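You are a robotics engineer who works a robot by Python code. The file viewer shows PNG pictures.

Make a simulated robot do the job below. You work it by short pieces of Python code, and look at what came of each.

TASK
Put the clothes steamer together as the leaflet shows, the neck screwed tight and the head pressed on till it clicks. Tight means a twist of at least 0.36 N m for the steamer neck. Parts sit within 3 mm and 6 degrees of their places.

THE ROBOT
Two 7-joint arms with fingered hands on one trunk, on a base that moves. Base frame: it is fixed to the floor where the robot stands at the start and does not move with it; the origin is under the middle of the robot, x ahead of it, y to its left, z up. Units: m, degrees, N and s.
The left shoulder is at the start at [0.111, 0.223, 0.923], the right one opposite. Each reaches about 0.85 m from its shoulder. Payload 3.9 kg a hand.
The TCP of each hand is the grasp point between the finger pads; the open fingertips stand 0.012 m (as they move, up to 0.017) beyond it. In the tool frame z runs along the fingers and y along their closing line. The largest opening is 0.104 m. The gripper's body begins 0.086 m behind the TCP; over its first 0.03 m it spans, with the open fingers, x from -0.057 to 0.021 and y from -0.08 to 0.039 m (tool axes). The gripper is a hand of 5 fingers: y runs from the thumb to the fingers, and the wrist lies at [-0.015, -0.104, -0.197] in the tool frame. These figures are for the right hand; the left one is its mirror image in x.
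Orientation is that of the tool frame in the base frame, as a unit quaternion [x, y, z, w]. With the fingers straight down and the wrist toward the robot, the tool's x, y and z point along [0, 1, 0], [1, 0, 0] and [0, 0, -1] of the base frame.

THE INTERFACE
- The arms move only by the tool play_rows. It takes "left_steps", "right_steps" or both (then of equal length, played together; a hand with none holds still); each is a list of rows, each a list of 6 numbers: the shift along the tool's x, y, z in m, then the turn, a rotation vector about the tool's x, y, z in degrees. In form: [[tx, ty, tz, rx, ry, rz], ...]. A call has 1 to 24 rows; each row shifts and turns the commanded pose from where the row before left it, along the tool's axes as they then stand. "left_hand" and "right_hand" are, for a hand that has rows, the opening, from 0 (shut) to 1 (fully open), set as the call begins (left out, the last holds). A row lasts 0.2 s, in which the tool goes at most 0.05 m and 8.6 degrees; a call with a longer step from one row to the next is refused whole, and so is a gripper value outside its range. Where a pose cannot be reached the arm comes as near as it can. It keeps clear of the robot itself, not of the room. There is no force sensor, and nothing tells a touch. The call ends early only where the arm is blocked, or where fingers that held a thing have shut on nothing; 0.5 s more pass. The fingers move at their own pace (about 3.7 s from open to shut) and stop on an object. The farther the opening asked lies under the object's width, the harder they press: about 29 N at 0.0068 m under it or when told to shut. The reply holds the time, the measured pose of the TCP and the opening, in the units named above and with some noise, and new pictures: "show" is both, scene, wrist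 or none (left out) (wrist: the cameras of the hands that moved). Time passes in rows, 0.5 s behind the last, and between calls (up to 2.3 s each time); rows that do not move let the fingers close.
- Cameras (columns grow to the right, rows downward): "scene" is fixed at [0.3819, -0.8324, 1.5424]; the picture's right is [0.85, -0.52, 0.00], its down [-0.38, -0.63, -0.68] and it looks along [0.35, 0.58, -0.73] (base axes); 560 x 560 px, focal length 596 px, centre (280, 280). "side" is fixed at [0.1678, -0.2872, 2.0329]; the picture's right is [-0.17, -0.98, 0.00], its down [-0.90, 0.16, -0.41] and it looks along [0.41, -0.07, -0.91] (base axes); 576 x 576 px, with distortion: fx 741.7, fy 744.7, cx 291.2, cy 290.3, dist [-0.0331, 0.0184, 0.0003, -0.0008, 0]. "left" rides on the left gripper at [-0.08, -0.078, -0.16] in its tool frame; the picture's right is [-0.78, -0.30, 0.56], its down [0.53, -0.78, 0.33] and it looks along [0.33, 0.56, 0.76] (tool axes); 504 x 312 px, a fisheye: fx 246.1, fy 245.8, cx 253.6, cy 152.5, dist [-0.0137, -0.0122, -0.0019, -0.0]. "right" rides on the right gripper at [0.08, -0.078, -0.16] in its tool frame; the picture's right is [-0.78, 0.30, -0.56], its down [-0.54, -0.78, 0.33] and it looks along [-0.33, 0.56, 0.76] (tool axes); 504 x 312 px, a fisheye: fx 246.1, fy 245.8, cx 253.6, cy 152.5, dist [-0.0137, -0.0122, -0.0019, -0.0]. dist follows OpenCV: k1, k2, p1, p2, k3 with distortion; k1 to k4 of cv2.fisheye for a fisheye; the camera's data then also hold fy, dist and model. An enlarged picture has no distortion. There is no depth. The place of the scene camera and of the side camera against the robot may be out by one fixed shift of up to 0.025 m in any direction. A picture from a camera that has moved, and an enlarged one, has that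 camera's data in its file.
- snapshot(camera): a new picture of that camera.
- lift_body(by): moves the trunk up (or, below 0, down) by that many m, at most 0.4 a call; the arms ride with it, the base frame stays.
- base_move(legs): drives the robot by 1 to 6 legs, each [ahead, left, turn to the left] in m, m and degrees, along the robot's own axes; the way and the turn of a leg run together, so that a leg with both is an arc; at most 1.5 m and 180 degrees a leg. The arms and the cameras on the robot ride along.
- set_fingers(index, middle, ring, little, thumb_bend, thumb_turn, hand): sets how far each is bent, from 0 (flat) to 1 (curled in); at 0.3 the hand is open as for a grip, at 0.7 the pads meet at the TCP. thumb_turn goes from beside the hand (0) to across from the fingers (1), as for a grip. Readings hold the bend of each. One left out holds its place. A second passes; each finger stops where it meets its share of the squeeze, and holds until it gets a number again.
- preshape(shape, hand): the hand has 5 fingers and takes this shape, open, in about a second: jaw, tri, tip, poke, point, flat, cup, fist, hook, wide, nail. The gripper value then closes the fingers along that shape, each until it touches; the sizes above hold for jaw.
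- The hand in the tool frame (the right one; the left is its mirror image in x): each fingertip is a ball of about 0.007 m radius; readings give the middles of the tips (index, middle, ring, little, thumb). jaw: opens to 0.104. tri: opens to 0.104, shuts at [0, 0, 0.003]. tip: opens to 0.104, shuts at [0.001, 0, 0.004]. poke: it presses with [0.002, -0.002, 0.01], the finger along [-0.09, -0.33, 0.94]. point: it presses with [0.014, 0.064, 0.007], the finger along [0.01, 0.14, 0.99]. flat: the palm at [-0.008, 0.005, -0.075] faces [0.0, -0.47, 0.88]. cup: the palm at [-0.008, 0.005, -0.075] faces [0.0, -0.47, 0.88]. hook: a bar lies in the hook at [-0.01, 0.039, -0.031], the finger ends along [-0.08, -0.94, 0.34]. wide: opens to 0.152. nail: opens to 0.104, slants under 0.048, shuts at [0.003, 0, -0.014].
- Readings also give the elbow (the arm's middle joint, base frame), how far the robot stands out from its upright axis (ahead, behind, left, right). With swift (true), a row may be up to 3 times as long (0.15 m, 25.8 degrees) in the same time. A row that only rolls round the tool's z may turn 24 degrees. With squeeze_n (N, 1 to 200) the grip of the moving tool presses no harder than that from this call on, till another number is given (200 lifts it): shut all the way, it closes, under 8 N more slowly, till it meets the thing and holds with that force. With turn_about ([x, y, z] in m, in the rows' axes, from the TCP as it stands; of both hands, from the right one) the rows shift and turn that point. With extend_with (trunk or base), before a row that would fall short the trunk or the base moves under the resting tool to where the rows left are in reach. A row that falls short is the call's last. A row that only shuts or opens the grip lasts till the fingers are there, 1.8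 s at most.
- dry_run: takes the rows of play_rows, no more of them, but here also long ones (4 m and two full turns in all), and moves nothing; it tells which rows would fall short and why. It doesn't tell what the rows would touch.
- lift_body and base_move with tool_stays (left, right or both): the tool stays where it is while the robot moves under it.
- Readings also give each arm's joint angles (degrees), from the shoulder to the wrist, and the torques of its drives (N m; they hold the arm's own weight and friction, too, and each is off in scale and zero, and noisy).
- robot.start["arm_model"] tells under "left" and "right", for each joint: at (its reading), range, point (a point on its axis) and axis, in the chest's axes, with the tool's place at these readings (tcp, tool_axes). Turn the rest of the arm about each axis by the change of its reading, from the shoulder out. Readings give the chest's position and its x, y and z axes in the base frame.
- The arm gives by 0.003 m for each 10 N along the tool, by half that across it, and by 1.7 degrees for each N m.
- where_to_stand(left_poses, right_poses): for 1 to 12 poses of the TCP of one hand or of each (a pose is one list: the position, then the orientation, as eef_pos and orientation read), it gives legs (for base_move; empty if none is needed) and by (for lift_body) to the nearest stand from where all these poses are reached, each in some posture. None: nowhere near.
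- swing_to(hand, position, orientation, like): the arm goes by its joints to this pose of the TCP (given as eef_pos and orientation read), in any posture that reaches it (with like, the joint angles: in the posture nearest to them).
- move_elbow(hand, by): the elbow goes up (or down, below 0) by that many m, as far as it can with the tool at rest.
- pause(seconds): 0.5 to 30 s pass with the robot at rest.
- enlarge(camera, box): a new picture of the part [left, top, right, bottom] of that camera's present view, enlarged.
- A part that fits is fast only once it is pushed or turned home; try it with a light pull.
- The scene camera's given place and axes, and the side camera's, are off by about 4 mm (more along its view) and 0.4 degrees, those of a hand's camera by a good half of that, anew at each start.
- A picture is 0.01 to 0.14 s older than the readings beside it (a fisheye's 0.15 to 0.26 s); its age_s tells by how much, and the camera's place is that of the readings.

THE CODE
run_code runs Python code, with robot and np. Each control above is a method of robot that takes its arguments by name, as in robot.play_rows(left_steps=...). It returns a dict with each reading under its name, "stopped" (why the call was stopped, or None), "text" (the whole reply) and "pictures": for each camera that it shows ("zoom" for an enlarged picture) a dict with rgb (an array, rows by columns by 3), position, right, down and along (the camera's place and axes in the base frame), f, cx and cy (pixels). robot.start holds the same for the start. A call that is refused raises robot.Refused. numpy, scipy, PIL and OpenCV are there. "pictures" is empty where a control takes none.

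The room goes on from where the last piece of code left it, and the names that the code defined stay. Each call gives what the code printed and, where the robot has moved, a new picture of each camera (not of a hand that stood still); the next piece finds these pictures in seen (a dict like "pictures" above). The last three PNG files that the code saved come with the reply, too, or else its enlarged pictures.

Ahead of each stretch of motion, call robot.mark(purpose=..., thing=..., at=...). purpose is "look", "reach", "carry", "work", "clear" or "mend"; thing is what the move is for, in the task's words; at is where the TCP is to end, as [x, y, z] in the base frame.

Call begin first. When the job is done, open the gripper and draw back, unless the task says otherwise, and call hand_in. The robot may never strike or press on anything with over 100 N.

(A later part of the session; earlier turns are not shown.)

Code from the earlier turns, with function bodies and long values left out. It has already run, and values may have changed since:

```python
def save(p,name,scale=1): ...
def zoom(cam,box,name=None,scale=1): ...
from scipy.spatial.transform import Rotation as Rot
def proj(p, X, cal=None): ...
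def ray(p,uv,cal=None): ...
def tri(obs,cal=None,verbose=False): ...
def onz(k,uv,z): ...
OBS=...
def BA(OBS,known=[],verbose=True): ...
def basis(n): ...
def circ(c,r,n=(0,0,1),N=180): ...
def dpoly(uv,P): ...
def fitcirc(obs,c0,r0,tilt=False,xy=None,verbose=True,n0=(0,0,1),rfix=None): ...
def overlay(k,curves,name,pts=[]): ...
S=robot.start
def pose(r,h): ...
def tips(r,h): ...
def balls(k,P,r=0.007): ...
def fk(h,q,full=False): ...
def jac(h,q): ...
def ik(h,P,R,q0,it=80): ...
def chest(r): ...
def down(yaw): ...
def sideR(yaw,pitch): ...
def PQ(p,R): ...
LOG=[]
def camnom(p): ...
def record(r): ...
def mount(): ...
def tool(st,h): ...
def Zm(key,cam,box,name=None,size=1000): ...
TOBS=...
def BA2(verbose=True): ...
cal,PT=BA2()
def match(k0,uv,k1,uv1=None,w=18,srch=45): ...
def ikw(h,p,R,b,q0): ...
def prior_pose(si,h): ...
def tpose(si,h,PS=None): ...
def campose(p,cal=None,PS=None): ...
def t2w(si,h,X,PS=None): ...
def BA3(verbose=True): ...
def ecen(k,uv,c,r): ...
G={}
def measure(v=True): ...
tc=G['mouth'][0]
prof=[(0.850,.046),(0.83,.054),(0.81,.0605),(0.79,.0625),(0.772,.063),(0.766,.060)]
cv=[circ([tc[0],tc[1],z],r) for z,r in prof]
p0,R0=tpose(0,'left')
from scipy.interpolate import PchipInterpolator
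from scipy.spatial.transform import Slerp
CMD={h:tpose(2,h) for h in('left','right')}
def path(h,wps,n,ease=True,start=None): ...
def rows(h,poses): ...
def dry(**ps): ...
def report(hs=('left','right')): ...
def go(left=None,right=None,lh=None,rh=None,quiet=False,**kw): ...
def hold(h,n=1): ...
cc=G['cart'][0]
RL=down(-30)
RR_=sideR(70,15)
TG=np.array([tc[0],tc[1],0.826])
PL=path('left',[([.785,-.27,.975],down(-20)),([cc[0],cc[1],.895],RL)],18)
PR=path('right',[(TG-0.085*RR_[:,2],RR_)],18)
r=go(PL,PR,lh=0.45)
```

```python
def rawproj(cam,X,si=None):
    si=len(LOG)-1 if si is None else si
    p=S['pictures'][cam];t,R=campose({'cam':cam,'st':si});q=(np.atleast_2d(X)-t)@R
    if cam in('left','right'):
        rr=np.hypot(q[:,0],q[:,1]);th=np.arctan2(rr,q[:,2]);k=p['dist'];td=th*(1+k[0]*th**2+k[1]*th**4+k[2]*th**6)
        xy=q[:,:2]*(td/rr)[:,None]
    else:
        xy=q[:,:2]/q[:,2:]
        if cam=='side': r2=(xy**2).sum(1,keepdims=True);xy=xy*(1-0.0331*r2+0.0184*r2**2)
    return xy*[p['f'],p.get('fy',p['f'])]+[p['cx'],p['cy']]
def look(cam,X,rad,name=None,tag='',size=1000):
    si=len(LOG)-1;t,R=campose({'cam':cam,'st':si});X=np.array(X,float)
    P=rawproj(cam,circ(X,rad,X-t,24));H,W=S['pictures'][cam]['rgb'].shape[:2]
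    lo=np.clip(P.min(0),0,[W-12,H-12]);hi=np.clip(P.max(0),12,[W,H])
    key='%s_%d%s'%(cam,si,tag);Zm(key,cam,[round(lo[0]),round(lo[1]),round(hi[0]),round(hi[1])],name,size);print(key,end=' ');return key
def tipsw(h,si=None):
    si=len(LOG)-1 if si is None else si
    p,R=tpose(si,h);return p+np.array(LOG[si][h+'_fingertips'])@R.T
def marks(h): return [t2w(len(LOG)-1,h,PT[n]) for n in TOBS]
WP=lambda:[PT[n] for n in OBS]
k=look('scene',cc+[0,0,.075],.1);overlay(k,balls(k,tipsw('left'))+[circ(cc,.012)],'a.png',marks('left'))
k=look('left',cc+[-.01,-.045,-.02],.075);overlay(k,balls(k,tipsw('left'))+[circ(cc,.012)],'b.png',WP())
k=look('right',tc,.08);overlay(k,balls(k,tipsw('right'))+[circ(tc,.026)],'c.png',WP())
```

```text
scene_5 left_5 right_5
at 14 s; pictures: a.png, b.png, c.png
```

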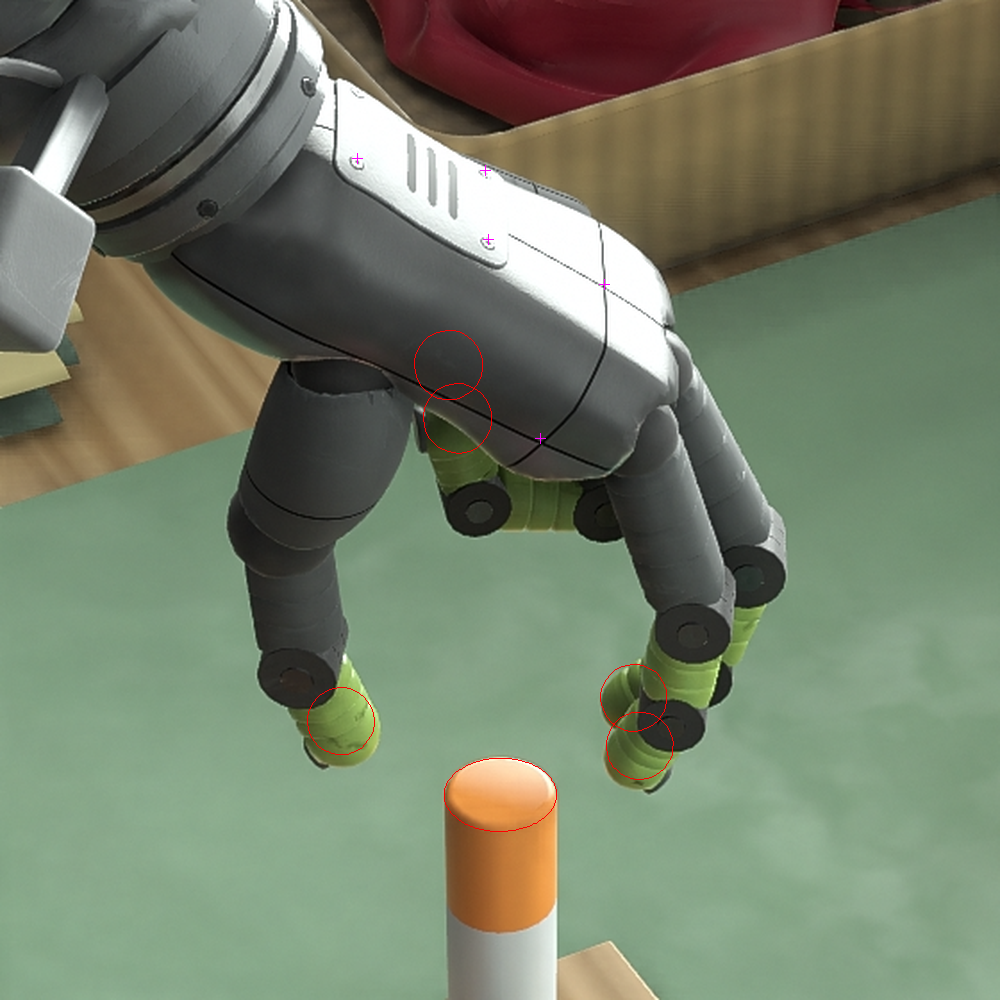

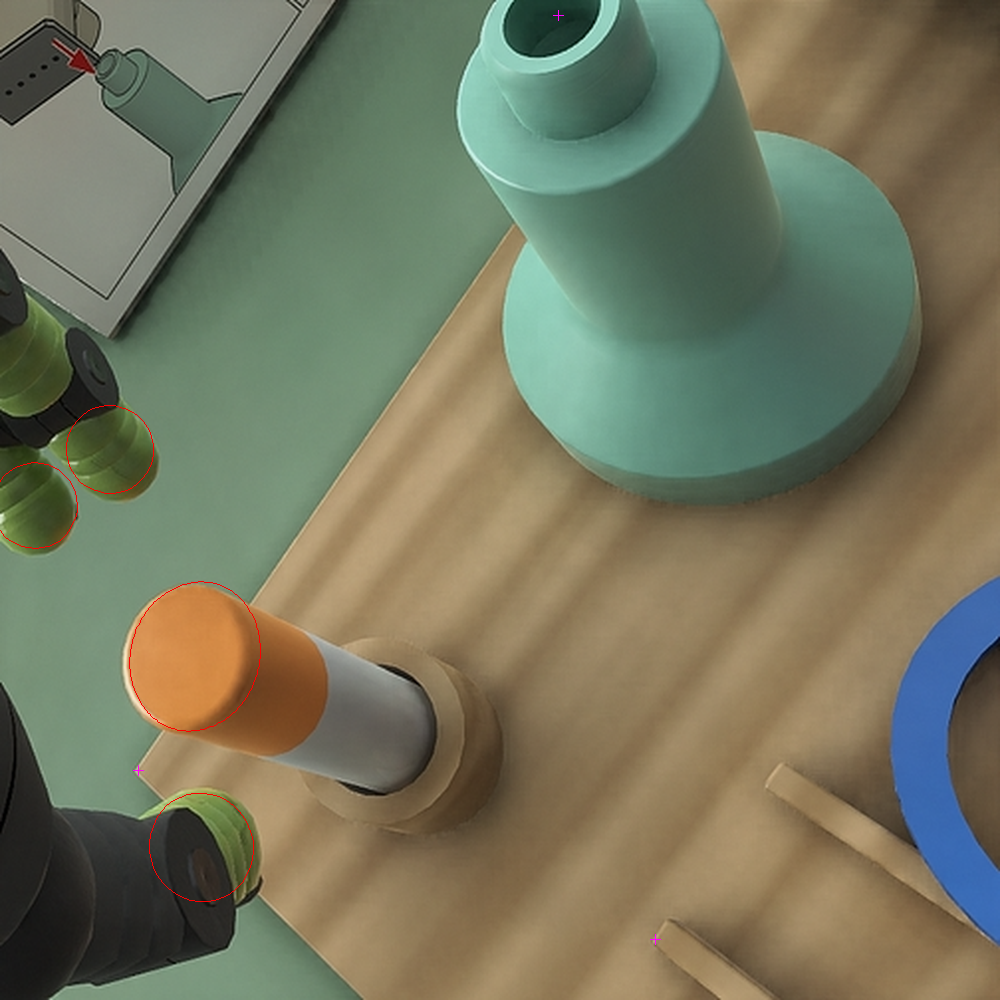

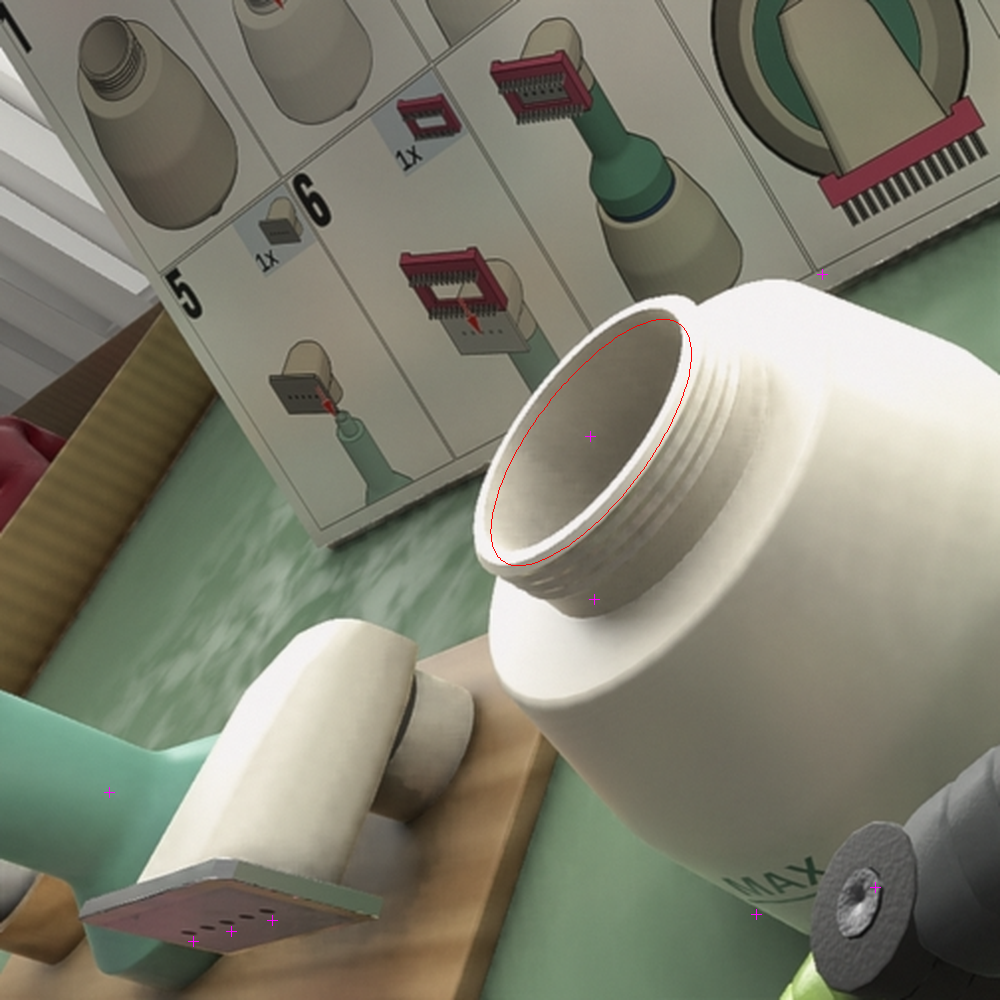

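```python
TOBS['sI'].append(('left','scene_5',(488,243)));TOBS['sI2'].append(('left','scene_5',(357,162)));TOBS['xS'].append(('left','scene_5',(541,444)))
OBS['bFL'].append(('left_5',(137,769)));OBS['railF'].append(('left_5',(654,939)))
OBS['mouth'].append(ecen('right_5',(584,429.5),tc,.026))
for n,uv in dict(h1=(189,933),h3=(227,922),h5=(267.5,911.5),lf2=(818,271)).items(): OBS[n].append(('right_5',uv))
BA3();measure(False);tc=G['mouth'][0];cc=G['cart'][0];print(tc,cc)
TG=np.array([tc[0],tc[1],0.822])
PL=path('left',[([cc[0]+.0008,cc[1]-.0007,.8695],RL)],8)
PR=path('right',[(TG-[.0015,.001,.002]+0.001*RR_[:,2],RR_)],8)
dry(left=PL,right=PR)
```

```text
scene dt [-12.7745   1.5377   1.725 ] dr [ 0.2129 -0.2575  0.0248]
side dt [-12.7852  -2.6403   6.9431] dr [ 0.1116 -0.3793 -0.1535]
left dt [-0.462   2.8499 -0.6318] dr [0.1536 0.059  0.1479]
right dt [ 0.3541  0.0155 -4.304 ] dr [ 0.1804 -0.1027 -0.0789]
(0, 'left') [-0.5  0.   0.2] [ 0.01 -0.03 -0.02]
(0, 'right') [0.9 0.4 0.6] [-0.03 -0.03 -0.  ]
(1, 'left') [ 0.2 -0.3 -0.3] [0. 0. 0.]
(1, 'right') [-0.  -0.2  0.4] [ 0. -0.  0.]
(2, 'left') [ 0.1 -0.2  0.1] [-0.02  0.01 -0.01]
(2, 'right') [0.7 0.5 0.3] [ 0.04  0.01 -0.01]
(5, 'left') [-0.1  0.1 -0.3] [ 0.01 -0.01  0.  ]
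(5, 'right') [-1.3 -0.3 -1. ] [-0.01 -0.02  0.01]
bFL [ 0.8337 -0.1022  0.7692] sd [0.7 0.6 0.8] [0.2 0.2 0.1 0.5 0.2 0.1]
bNL [ 0.6146 -0.0891  0.7689] sd [0.7 0.6 0.9] [0.2 0.2 0.2 0.1]
bFR [ 0.8144 -0.4206  0.7688] sd [0.8 0.6 0.9] [0.1 0.6 0.4]
bNR [ 0.5951 -0.4068  0.7684] sd [0.7 0.5 0.9] [0.5 0.3 0.3]
h1 [ 0.7205 -0.3404  0.8072] sd [0.6 0.5 0.7] [0.1 0.1 0.1 0.2 0. ]
h3 [ 0.7193 -0.3602  0.8072] sd [0.6 0.5 0.7] [0.  0.1 0.1 0.1 0.1]
h5 [ 0.7181 -0.38    0.8072] sd [0.6 0.5 0.7] [0.1 0.1 0.1 0.1 0. ]
neckhole [ 0.7688 -0.2585  0.8915] sd [0.6 0.5 0.7] [0.1 0.1 0.1 0.1 0.3]
brL [ 0.6462 -0.2793  0.8188] sd [0.6 0.5 0.7] [0.4 0.2 0.3 0.2]
brR [ 0.6409 -0.3616  0.8193] sd [0.6 0.4 0.7] [0.1 0.6 0.1 1. ]
maxL [ 0.6916 -0.5438  0.7939] sd [0.7 0.5 0.8] [0.1 0.1 0.2 0.3]
maxR [ 0.6902 -0.5735  0.794 ] sd [0.7 0.5 0.8] [0.1 0.1 0.1]
railF [ 0.7161 -0.1439  0.7768] sd [0.7 0.6 0.7] [0.  0.1 0.  0.1 0.2 0. ]
railN [ 0.6268 -0.1385  0.7766] sd [0.6 0.5 0.8] [0.2 0.1 0.2 0.2]
lf1 [ 0.8988 -0.6043  0.7725] sd [0.9 0.6 0.9] [0.1 0.1 0.7 0.7]
lf2 [ 0.9043 -0.5055  0.7733] sd [0.9 0.6 0.8] [0.4 0.1 0.4 0.8 0.5]
lf3 [ 0.9702 -0.5081  0.8863] sd [0.9 0.6 0.8] [0.  0.1 0.3 0.1]
mouth [ 0.7481 -0.5615  0.8697] sd [0.6 0.5 0.7] [0.1 0.1 0.2 0.2 0.5 0.2]
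sI [-0.0011 -0.0009 -0.1149] sd [0.3 0.5 0.5] [0.1 0.1 0.  0.1 0.  0.1 0.1 0.1 0.1 0.1]
sL [-0.0253 -0.001  -0.1147] sd [0.4 0.5 0.5] [0.1 0.  0.  0.2]
sI2 [-0.001  -0.0257 -0.1333] sd [0.4 0.5 0.5] [0.1 0.  0.  0.  0.1]
xT [-0.0093  0.022  -0.0989] sd [0.4 0.5 0.6] [0.1 0.1 0.1]
xS [ 0.0211  0.009  -0.0842] sd [0.4 0.5 0.5] [0.1 0.1 0.1 0.4 0.2 0.2]
tips [1.  0.6 0.9 0.4 0.6 0.4 1.1 0.7 0.4 0.1 1.1]
[ 0.7481 -0.5616  0.8697] [ 0.7758 -0.1485  0.8732]
left_steps 8 max step 0.0042 0.0
right_steps 8 max step 0.0142 0.0
every row is in reach
left fingertips at the last pose, as now bent (base frame): [[0.798, -0.171, 0.866], [0.806, -0.156, 0.866], [0.783, -0.123, 0.926], [0.787, -0.113, 0.931], [0.749, -0.132, 0.867]]
right fingertips at the last pose, as now bent (base frame): [[0.821, -0.6, 0.832], [0.821, -0.603, 0.815], [0.819, -0.611, 0.8], [0.805, -0.633, 0.788], [0.665, -0.545, 0.826]]
at 14 s; pictures: scene, side
```

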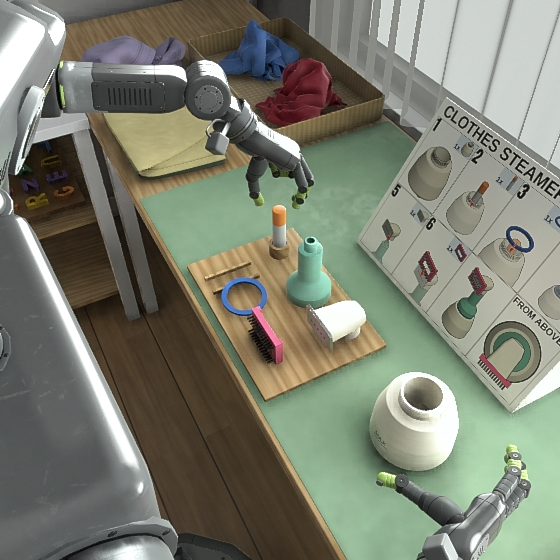

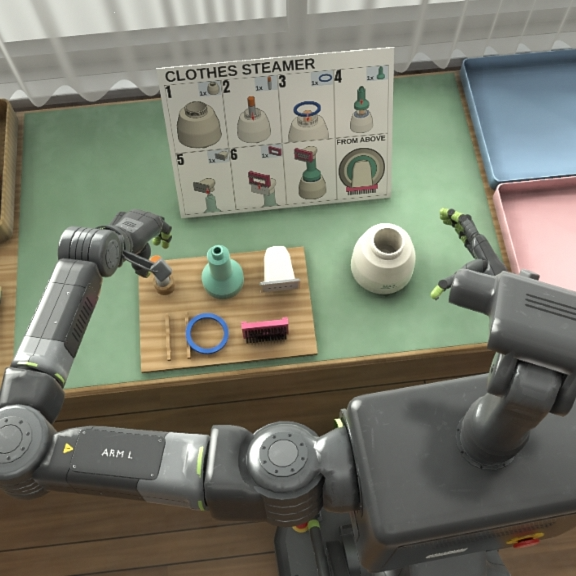

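```python
robot.mark(purpose='reach',thing='cartridge (left hand) and tank (right hand)',at=[float(cc[0]),float(cc[1]),0.8695])
r=go(PL,PR,lh=0.36);print(r['right_elbow'])
k=look('scene',cc+[0,0,.03],.1);overlay(k,balls(k,tipsw('left'))+[circ(cc,.012)],'a.png',marks('left'))
k=look('scene',TG+[-.02,-.03,0],.12);overlay(k,balls(k,tipsw('right'))+[circ(tc,.026)],'b.png',marks('right'))
k=look('side',TG+[0,-.02,0],.11);overlay(k,balls(k,tipsw('right'))+[circ(tc,.026)],'c.png',marks('right'))
```

```text
t 16.2 stopped: None ["left joints allow a turn about the tool's z of: [160.0, -170.0]", "right joints allow a turn about the tool's z of: [190.0, -320.0]", 'chest position: [0.2838, -0.5295, 1.1533]']
left pos [ 0.7763 -0.1478  0.8693] err mm [-0.3  1.5 -0.2] deg [-0.03  0.24  0.04] gap 0.0376 bend [0.56, 0.56, 0.95, 0.96, 0.55, 1.0]
   q [75.1, 77.0, -83.6, 98.4, 91.7, -43.3, -12.1] tau [9.86, 4.93, 7.58, 0.14, 0.16, 0.6, 0.0]
   tips [[-0.0094, 0.0257, 0.0035], [0.0089, 0.0251, 0.0033], [0.0242, -0.0075, -0.055], [0.0371, -0.0075, -0.0613], [-0.0007, -0.0254, 0.0024]]
right pos [ 0.7489 -0.5595  0.8215] err mm [2.  2.2 1.7] deg [ 0.07 -0.1  -0.05] gap 0.152 bend [0.14, 0.16, 0.13, 0.0, 0.0, 1.0]
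   q [13.7, 36.3, -49.5, 109.8, -31.0, -21.4, 145.4] tau [7.2, 3.64, 4.14, 7.1, -0.6, 0.4, -0.09]
   tips [[0.0062, 0.0824, -0.0137], [-0.0104, 0.0829, -0.0139], [-0.0285, 0.0841, -0.0171], [-0.046, 0.0777, -0.038], [-0.0004, -0.0834, -0.0147]]
[0.3845, -0.9354, 0.8859]
scene_6 scene_6 side_6
at 16 s; pictures: scene, right, left, side, a.png, b.png, c.png
```

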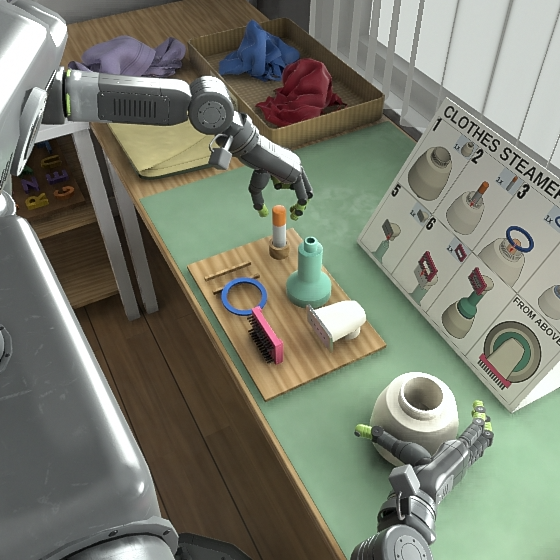

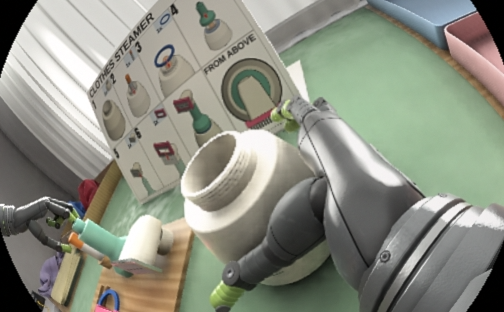

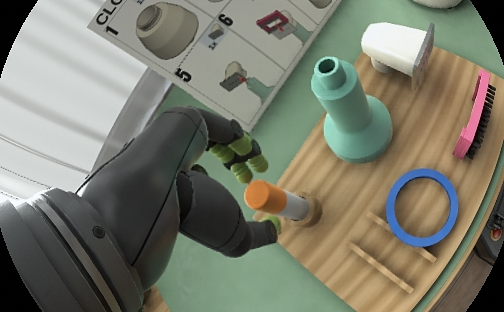

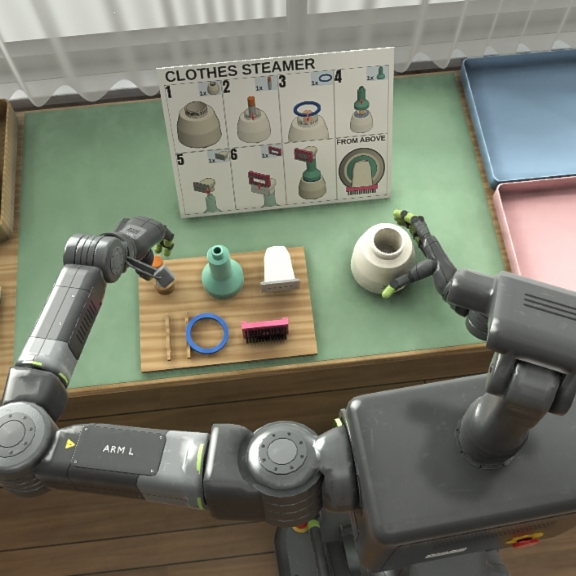

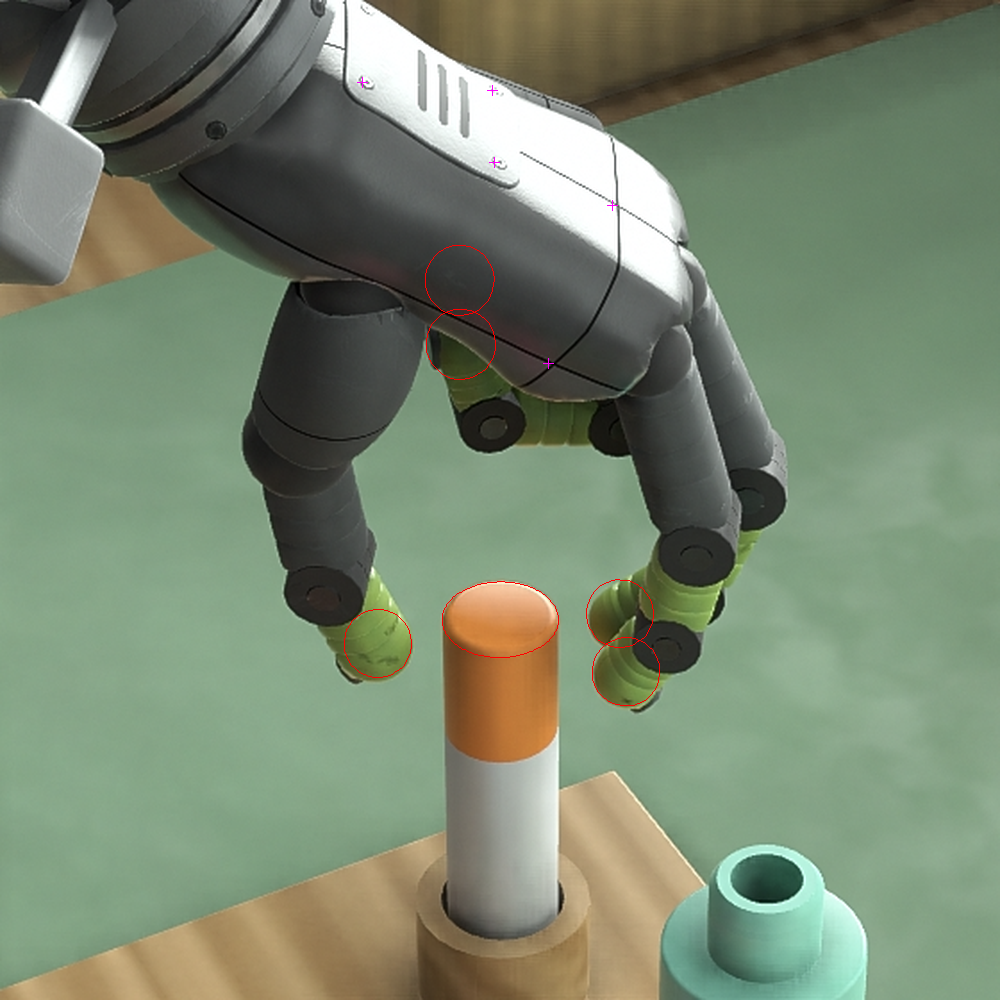

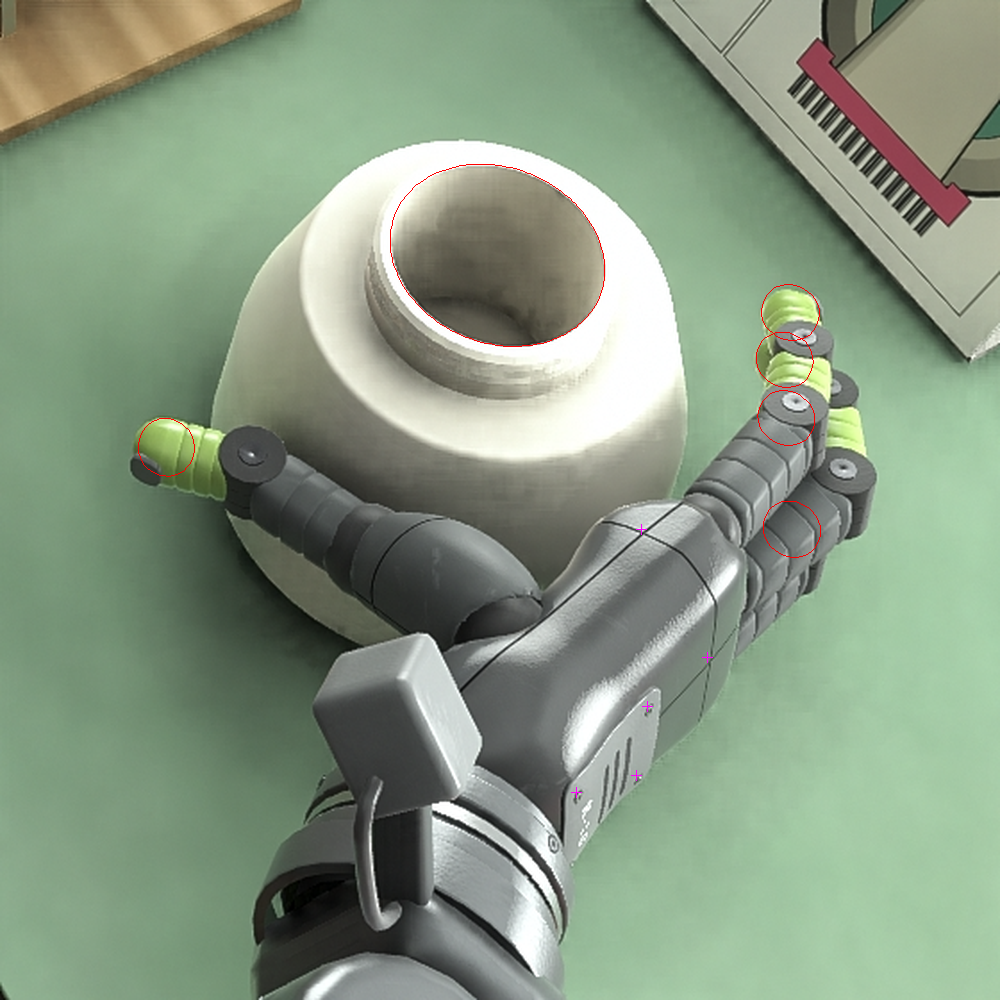

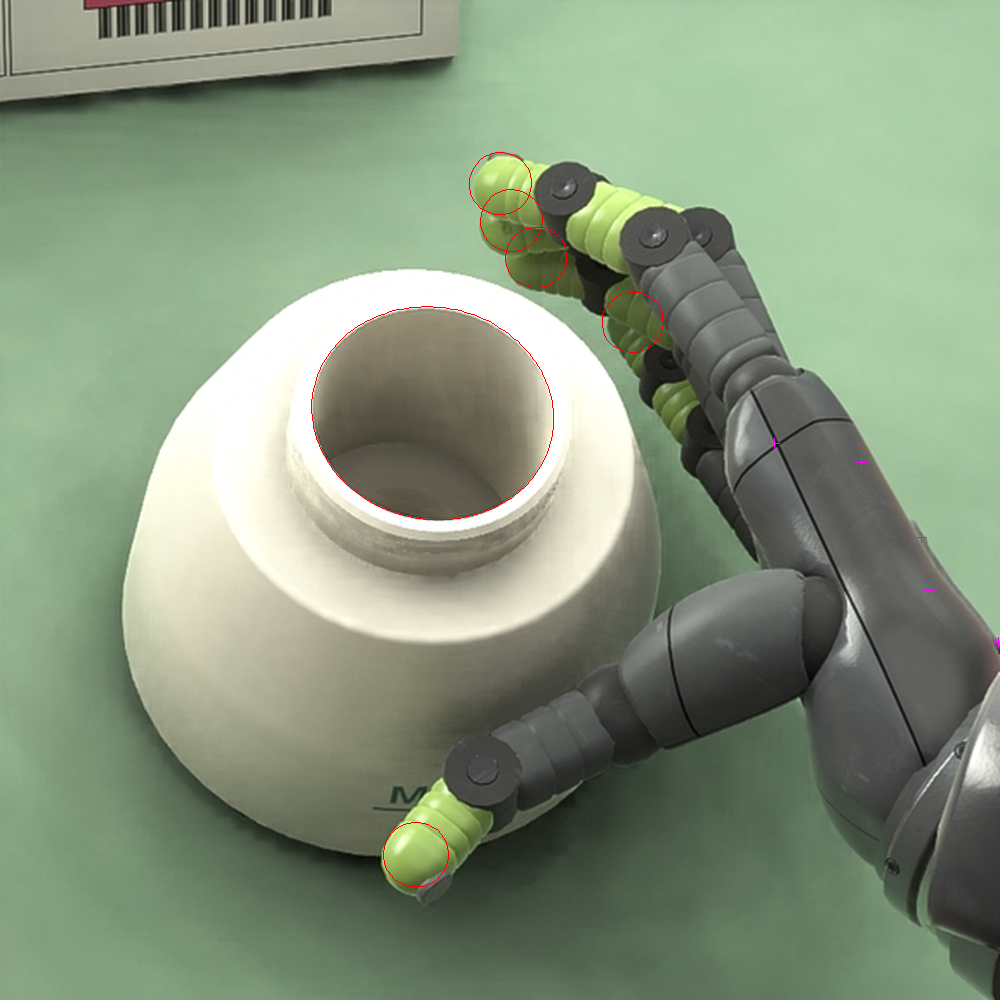

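```python
TOBS['xS']+=[('right','scene_6',(641,533)),('right','side_6',(776,447))];TOBS['sI'].append(('right','scene_6',(649,709)))
r=go(hold('left',3),hold('right',3),lh=0.0,rh=0.6,squeeze_n=12)
k=look('scene',cc+[0,0,-.02],.08);overlay(k,balls(k,tipsw('left'))+[circ(cc,.012)],'a.png',marks('left'))
k=look('scene',TG+[-.02,-.03,0],.12,tag='t');overlay(k,balls(k,tipsw('right'))+[circ(tc,.026)],'b.png',marks('right'))
k=look('side',TG+[0,-.02,0],.11);overlay(k,balls(k,tipsw('right'))+[circ(tc,.026)],'c.png',marks('right'))
```

```text
t 18.5 stopped: None ["left joints allow a turn about the tool's z of: [160.0, -170.0]", "right joints allow a turn about the tool's z of: [190.0, -320.0]", 'chest position: [0.2832, -0.5306, 1.1543]']
left pos [ 0.7762 -0.1481  0.8697] err mm [-0.4  1.1  0.2] deg [0.01 0.21 0.05] gap 0.0166 bend [0.65, 0.65, 1.0, 1.0, 0.62, 1.0]
   q [75.1, 77.0, -83.6, 98.4, 91.7, -43.2, -12.1] tau [9.47, 4.21, 7.7, 0.16, 0.17, 0.6, 0.03]
   tips [[-0.0091, 0.0139, 0.0037], [0.0095, 0.0135, 0.0038], [0.0237, -0.0071, -0.0621], [0.0357, -0.0082, -0.0688], [-0.0004, -0.018, 0.0038]]
right pos [ 0.7482 -0.5617  0.8235] err mm [1.3 0.  3.7] deg [ 0.15 -0.26 -0.02] gap 0.0982 bend [0.29, 0.29, 0.28, 0.31, 0.36, 0.97]
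   q [13.7, 36.6, -49.4, 110.0, -30.9, -21.3, 145.5] tau [7.12, 2.3, 2.7, 7.17, -0.47, 0.82, -0.15]
   tips [[0.0063, 0.0609, 0.0026], [-0.012, 0.0613, 0.0026], [-0.028, 0.064, -0.0026], [-0.043, 0.0583, -0.0202], [0.0002, -0.0602, 0.0017]]
scene_7 scene_7t side_7
at 18 s; pictures: scene, right, left, side, a.png, b.png, c.png
```

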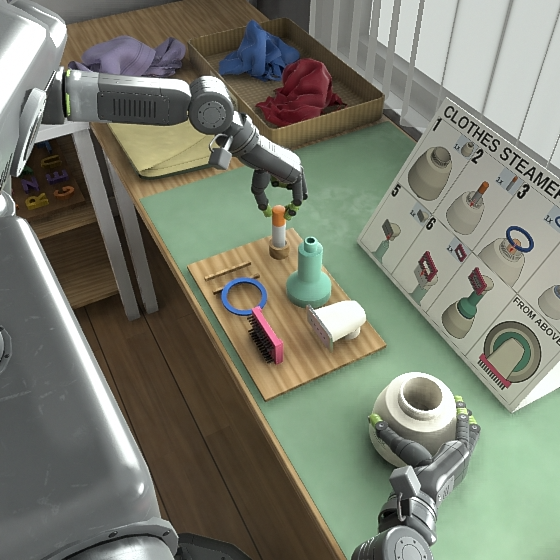

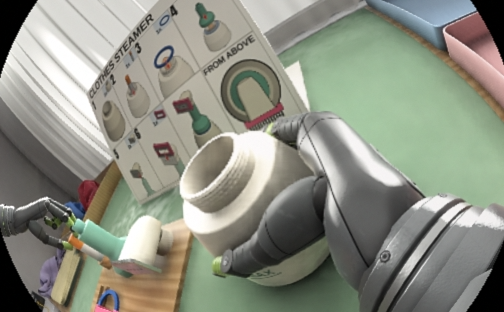

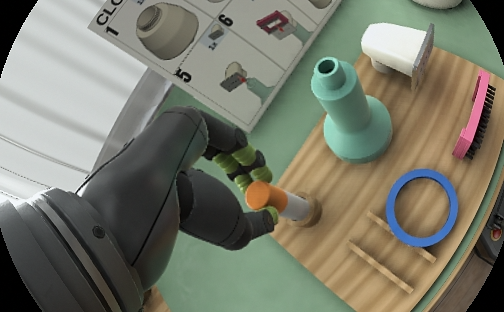

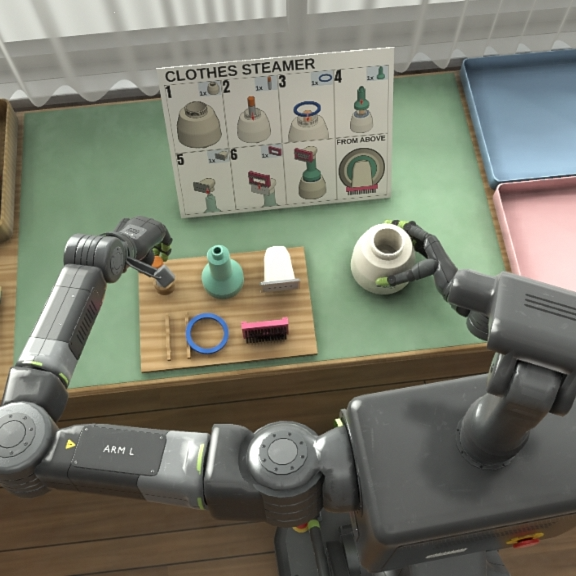

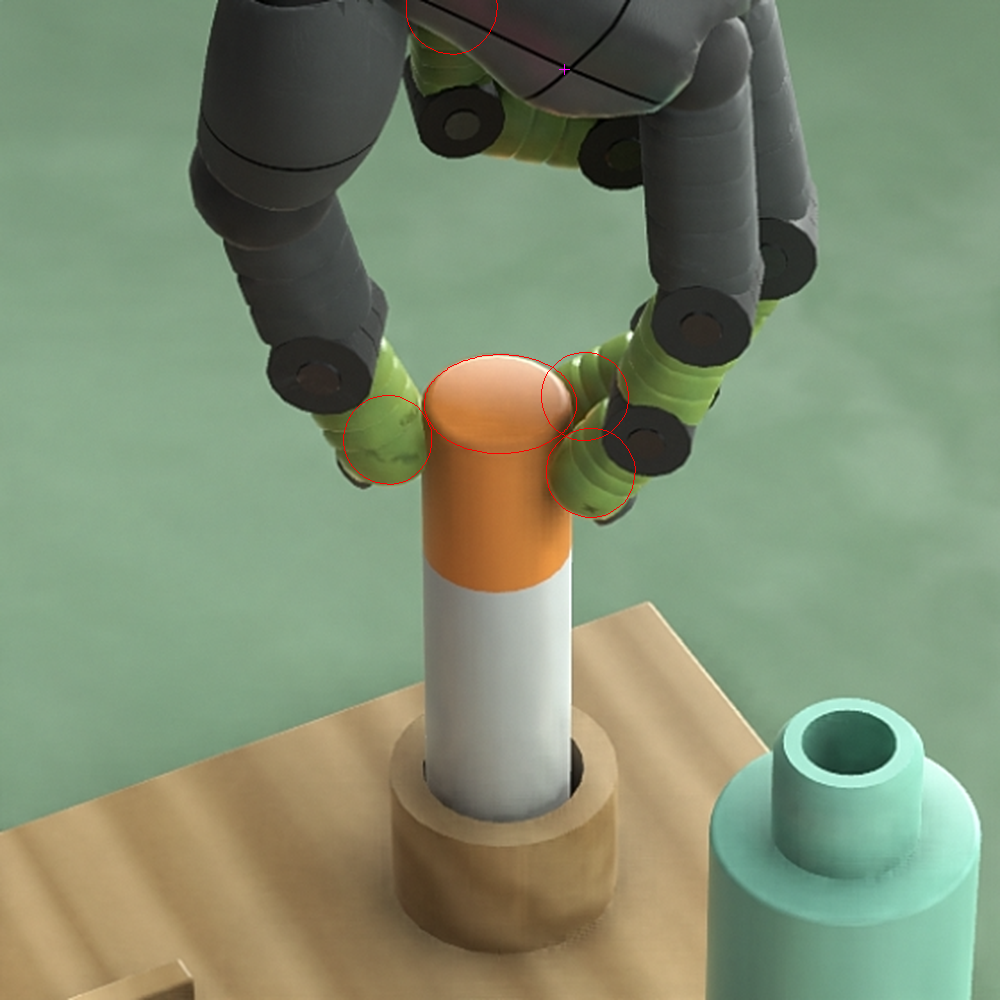

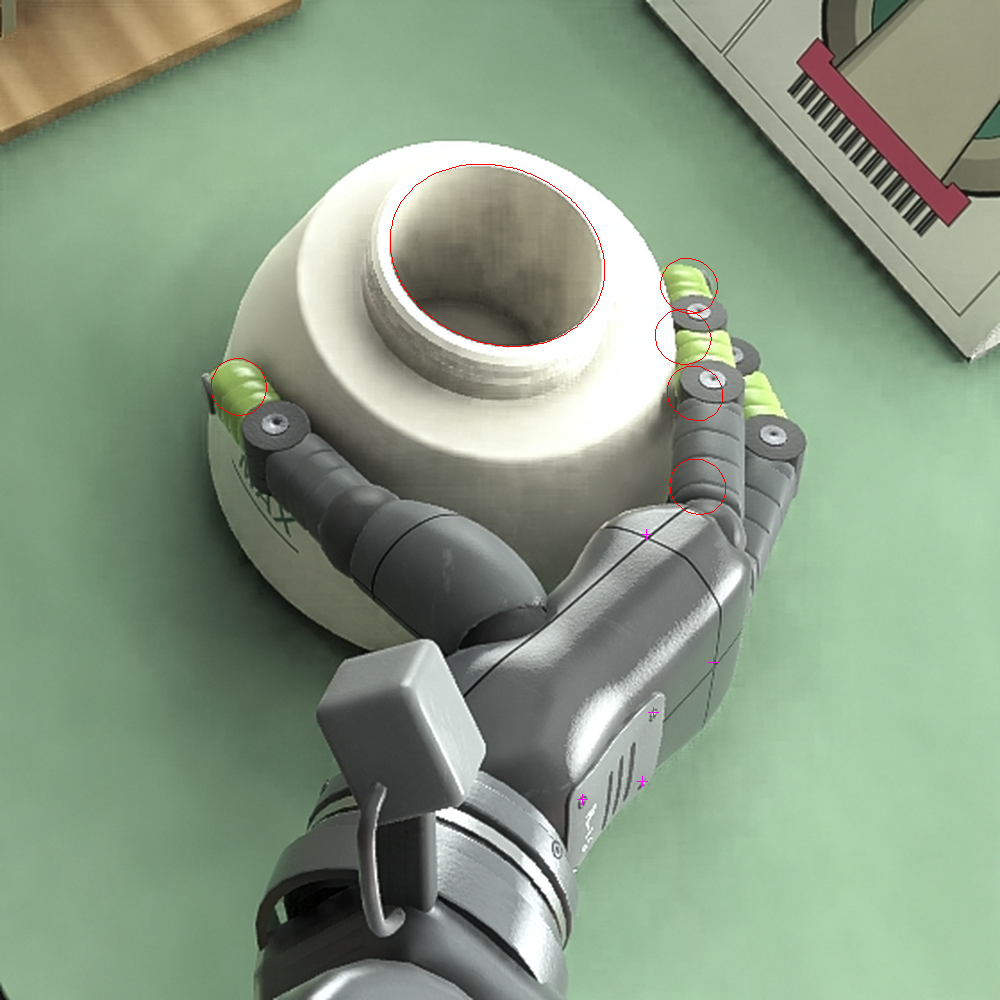

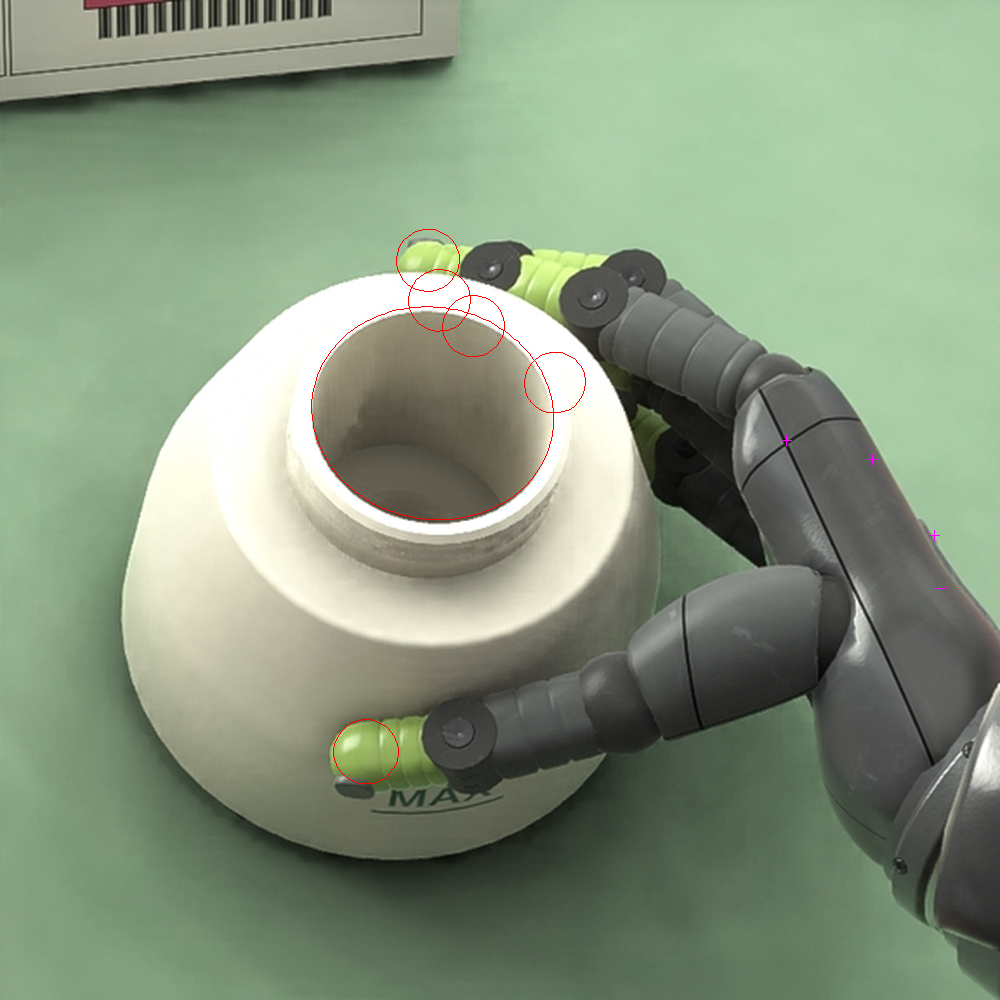

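```python
p=CMD['left'][0];RL2=down(-60)
robot.mark(purpose='carry',thing='cartridge into the tank',at=[float(tc[0]),float(tc[1]),0.885])
PL=path('left',[(p+[0,0,.04],RL),(p+[0,-.012,.105],RL),(p+[-.004,-.075,.148],down(-35)),([.755,-.45,1.016],down(-55)),([tc[0],tc[1]-.001,.985],RL2)],22)
r=go(PL)
bot=CMD['left'][0]-[0,0,.1]
look('scene',bot+[0,0,.035],.09,'a.png');look('side',bot+[0,0,.035],.09,'b.png');look('right',bot+[0,0,.02],.06,'c.png')
```

```text
t 24.1 stopped: None ["left joints allow a turn about the tool's z of: [170.0, -170.0]", 'chest position: [0.2816, -0.5327, 1.1543]']
left pos [ 0.7472 -0.5613  0.9853] err mm [-0.8  1.3  0.3] deg [ 0.04  0.13 -0.05] gap 0.0154 bend [0.65, 0.65, 1.0, 1.0, 0.63, 1.0]
   q [91.8, 27.4, -82.8, 104.6, 78.9, -61.4, 19.4] tau [14.88, -0.78, 7.5, -0.31, -0.23, 0.58, 0.01]
   tips [[-0.0091, 0.0139, 0.0037], [0.0077, 0.0128, 0.003], [0.0252, -0.0035, -0.0654], [0.0371, -0.0057, -0.0699], [0.0014, -0.0178, 0.0026]]
scene_8 side_8 right_8
at 24 s; pictures: scene, left, side, a.png, b.png, c.png
```

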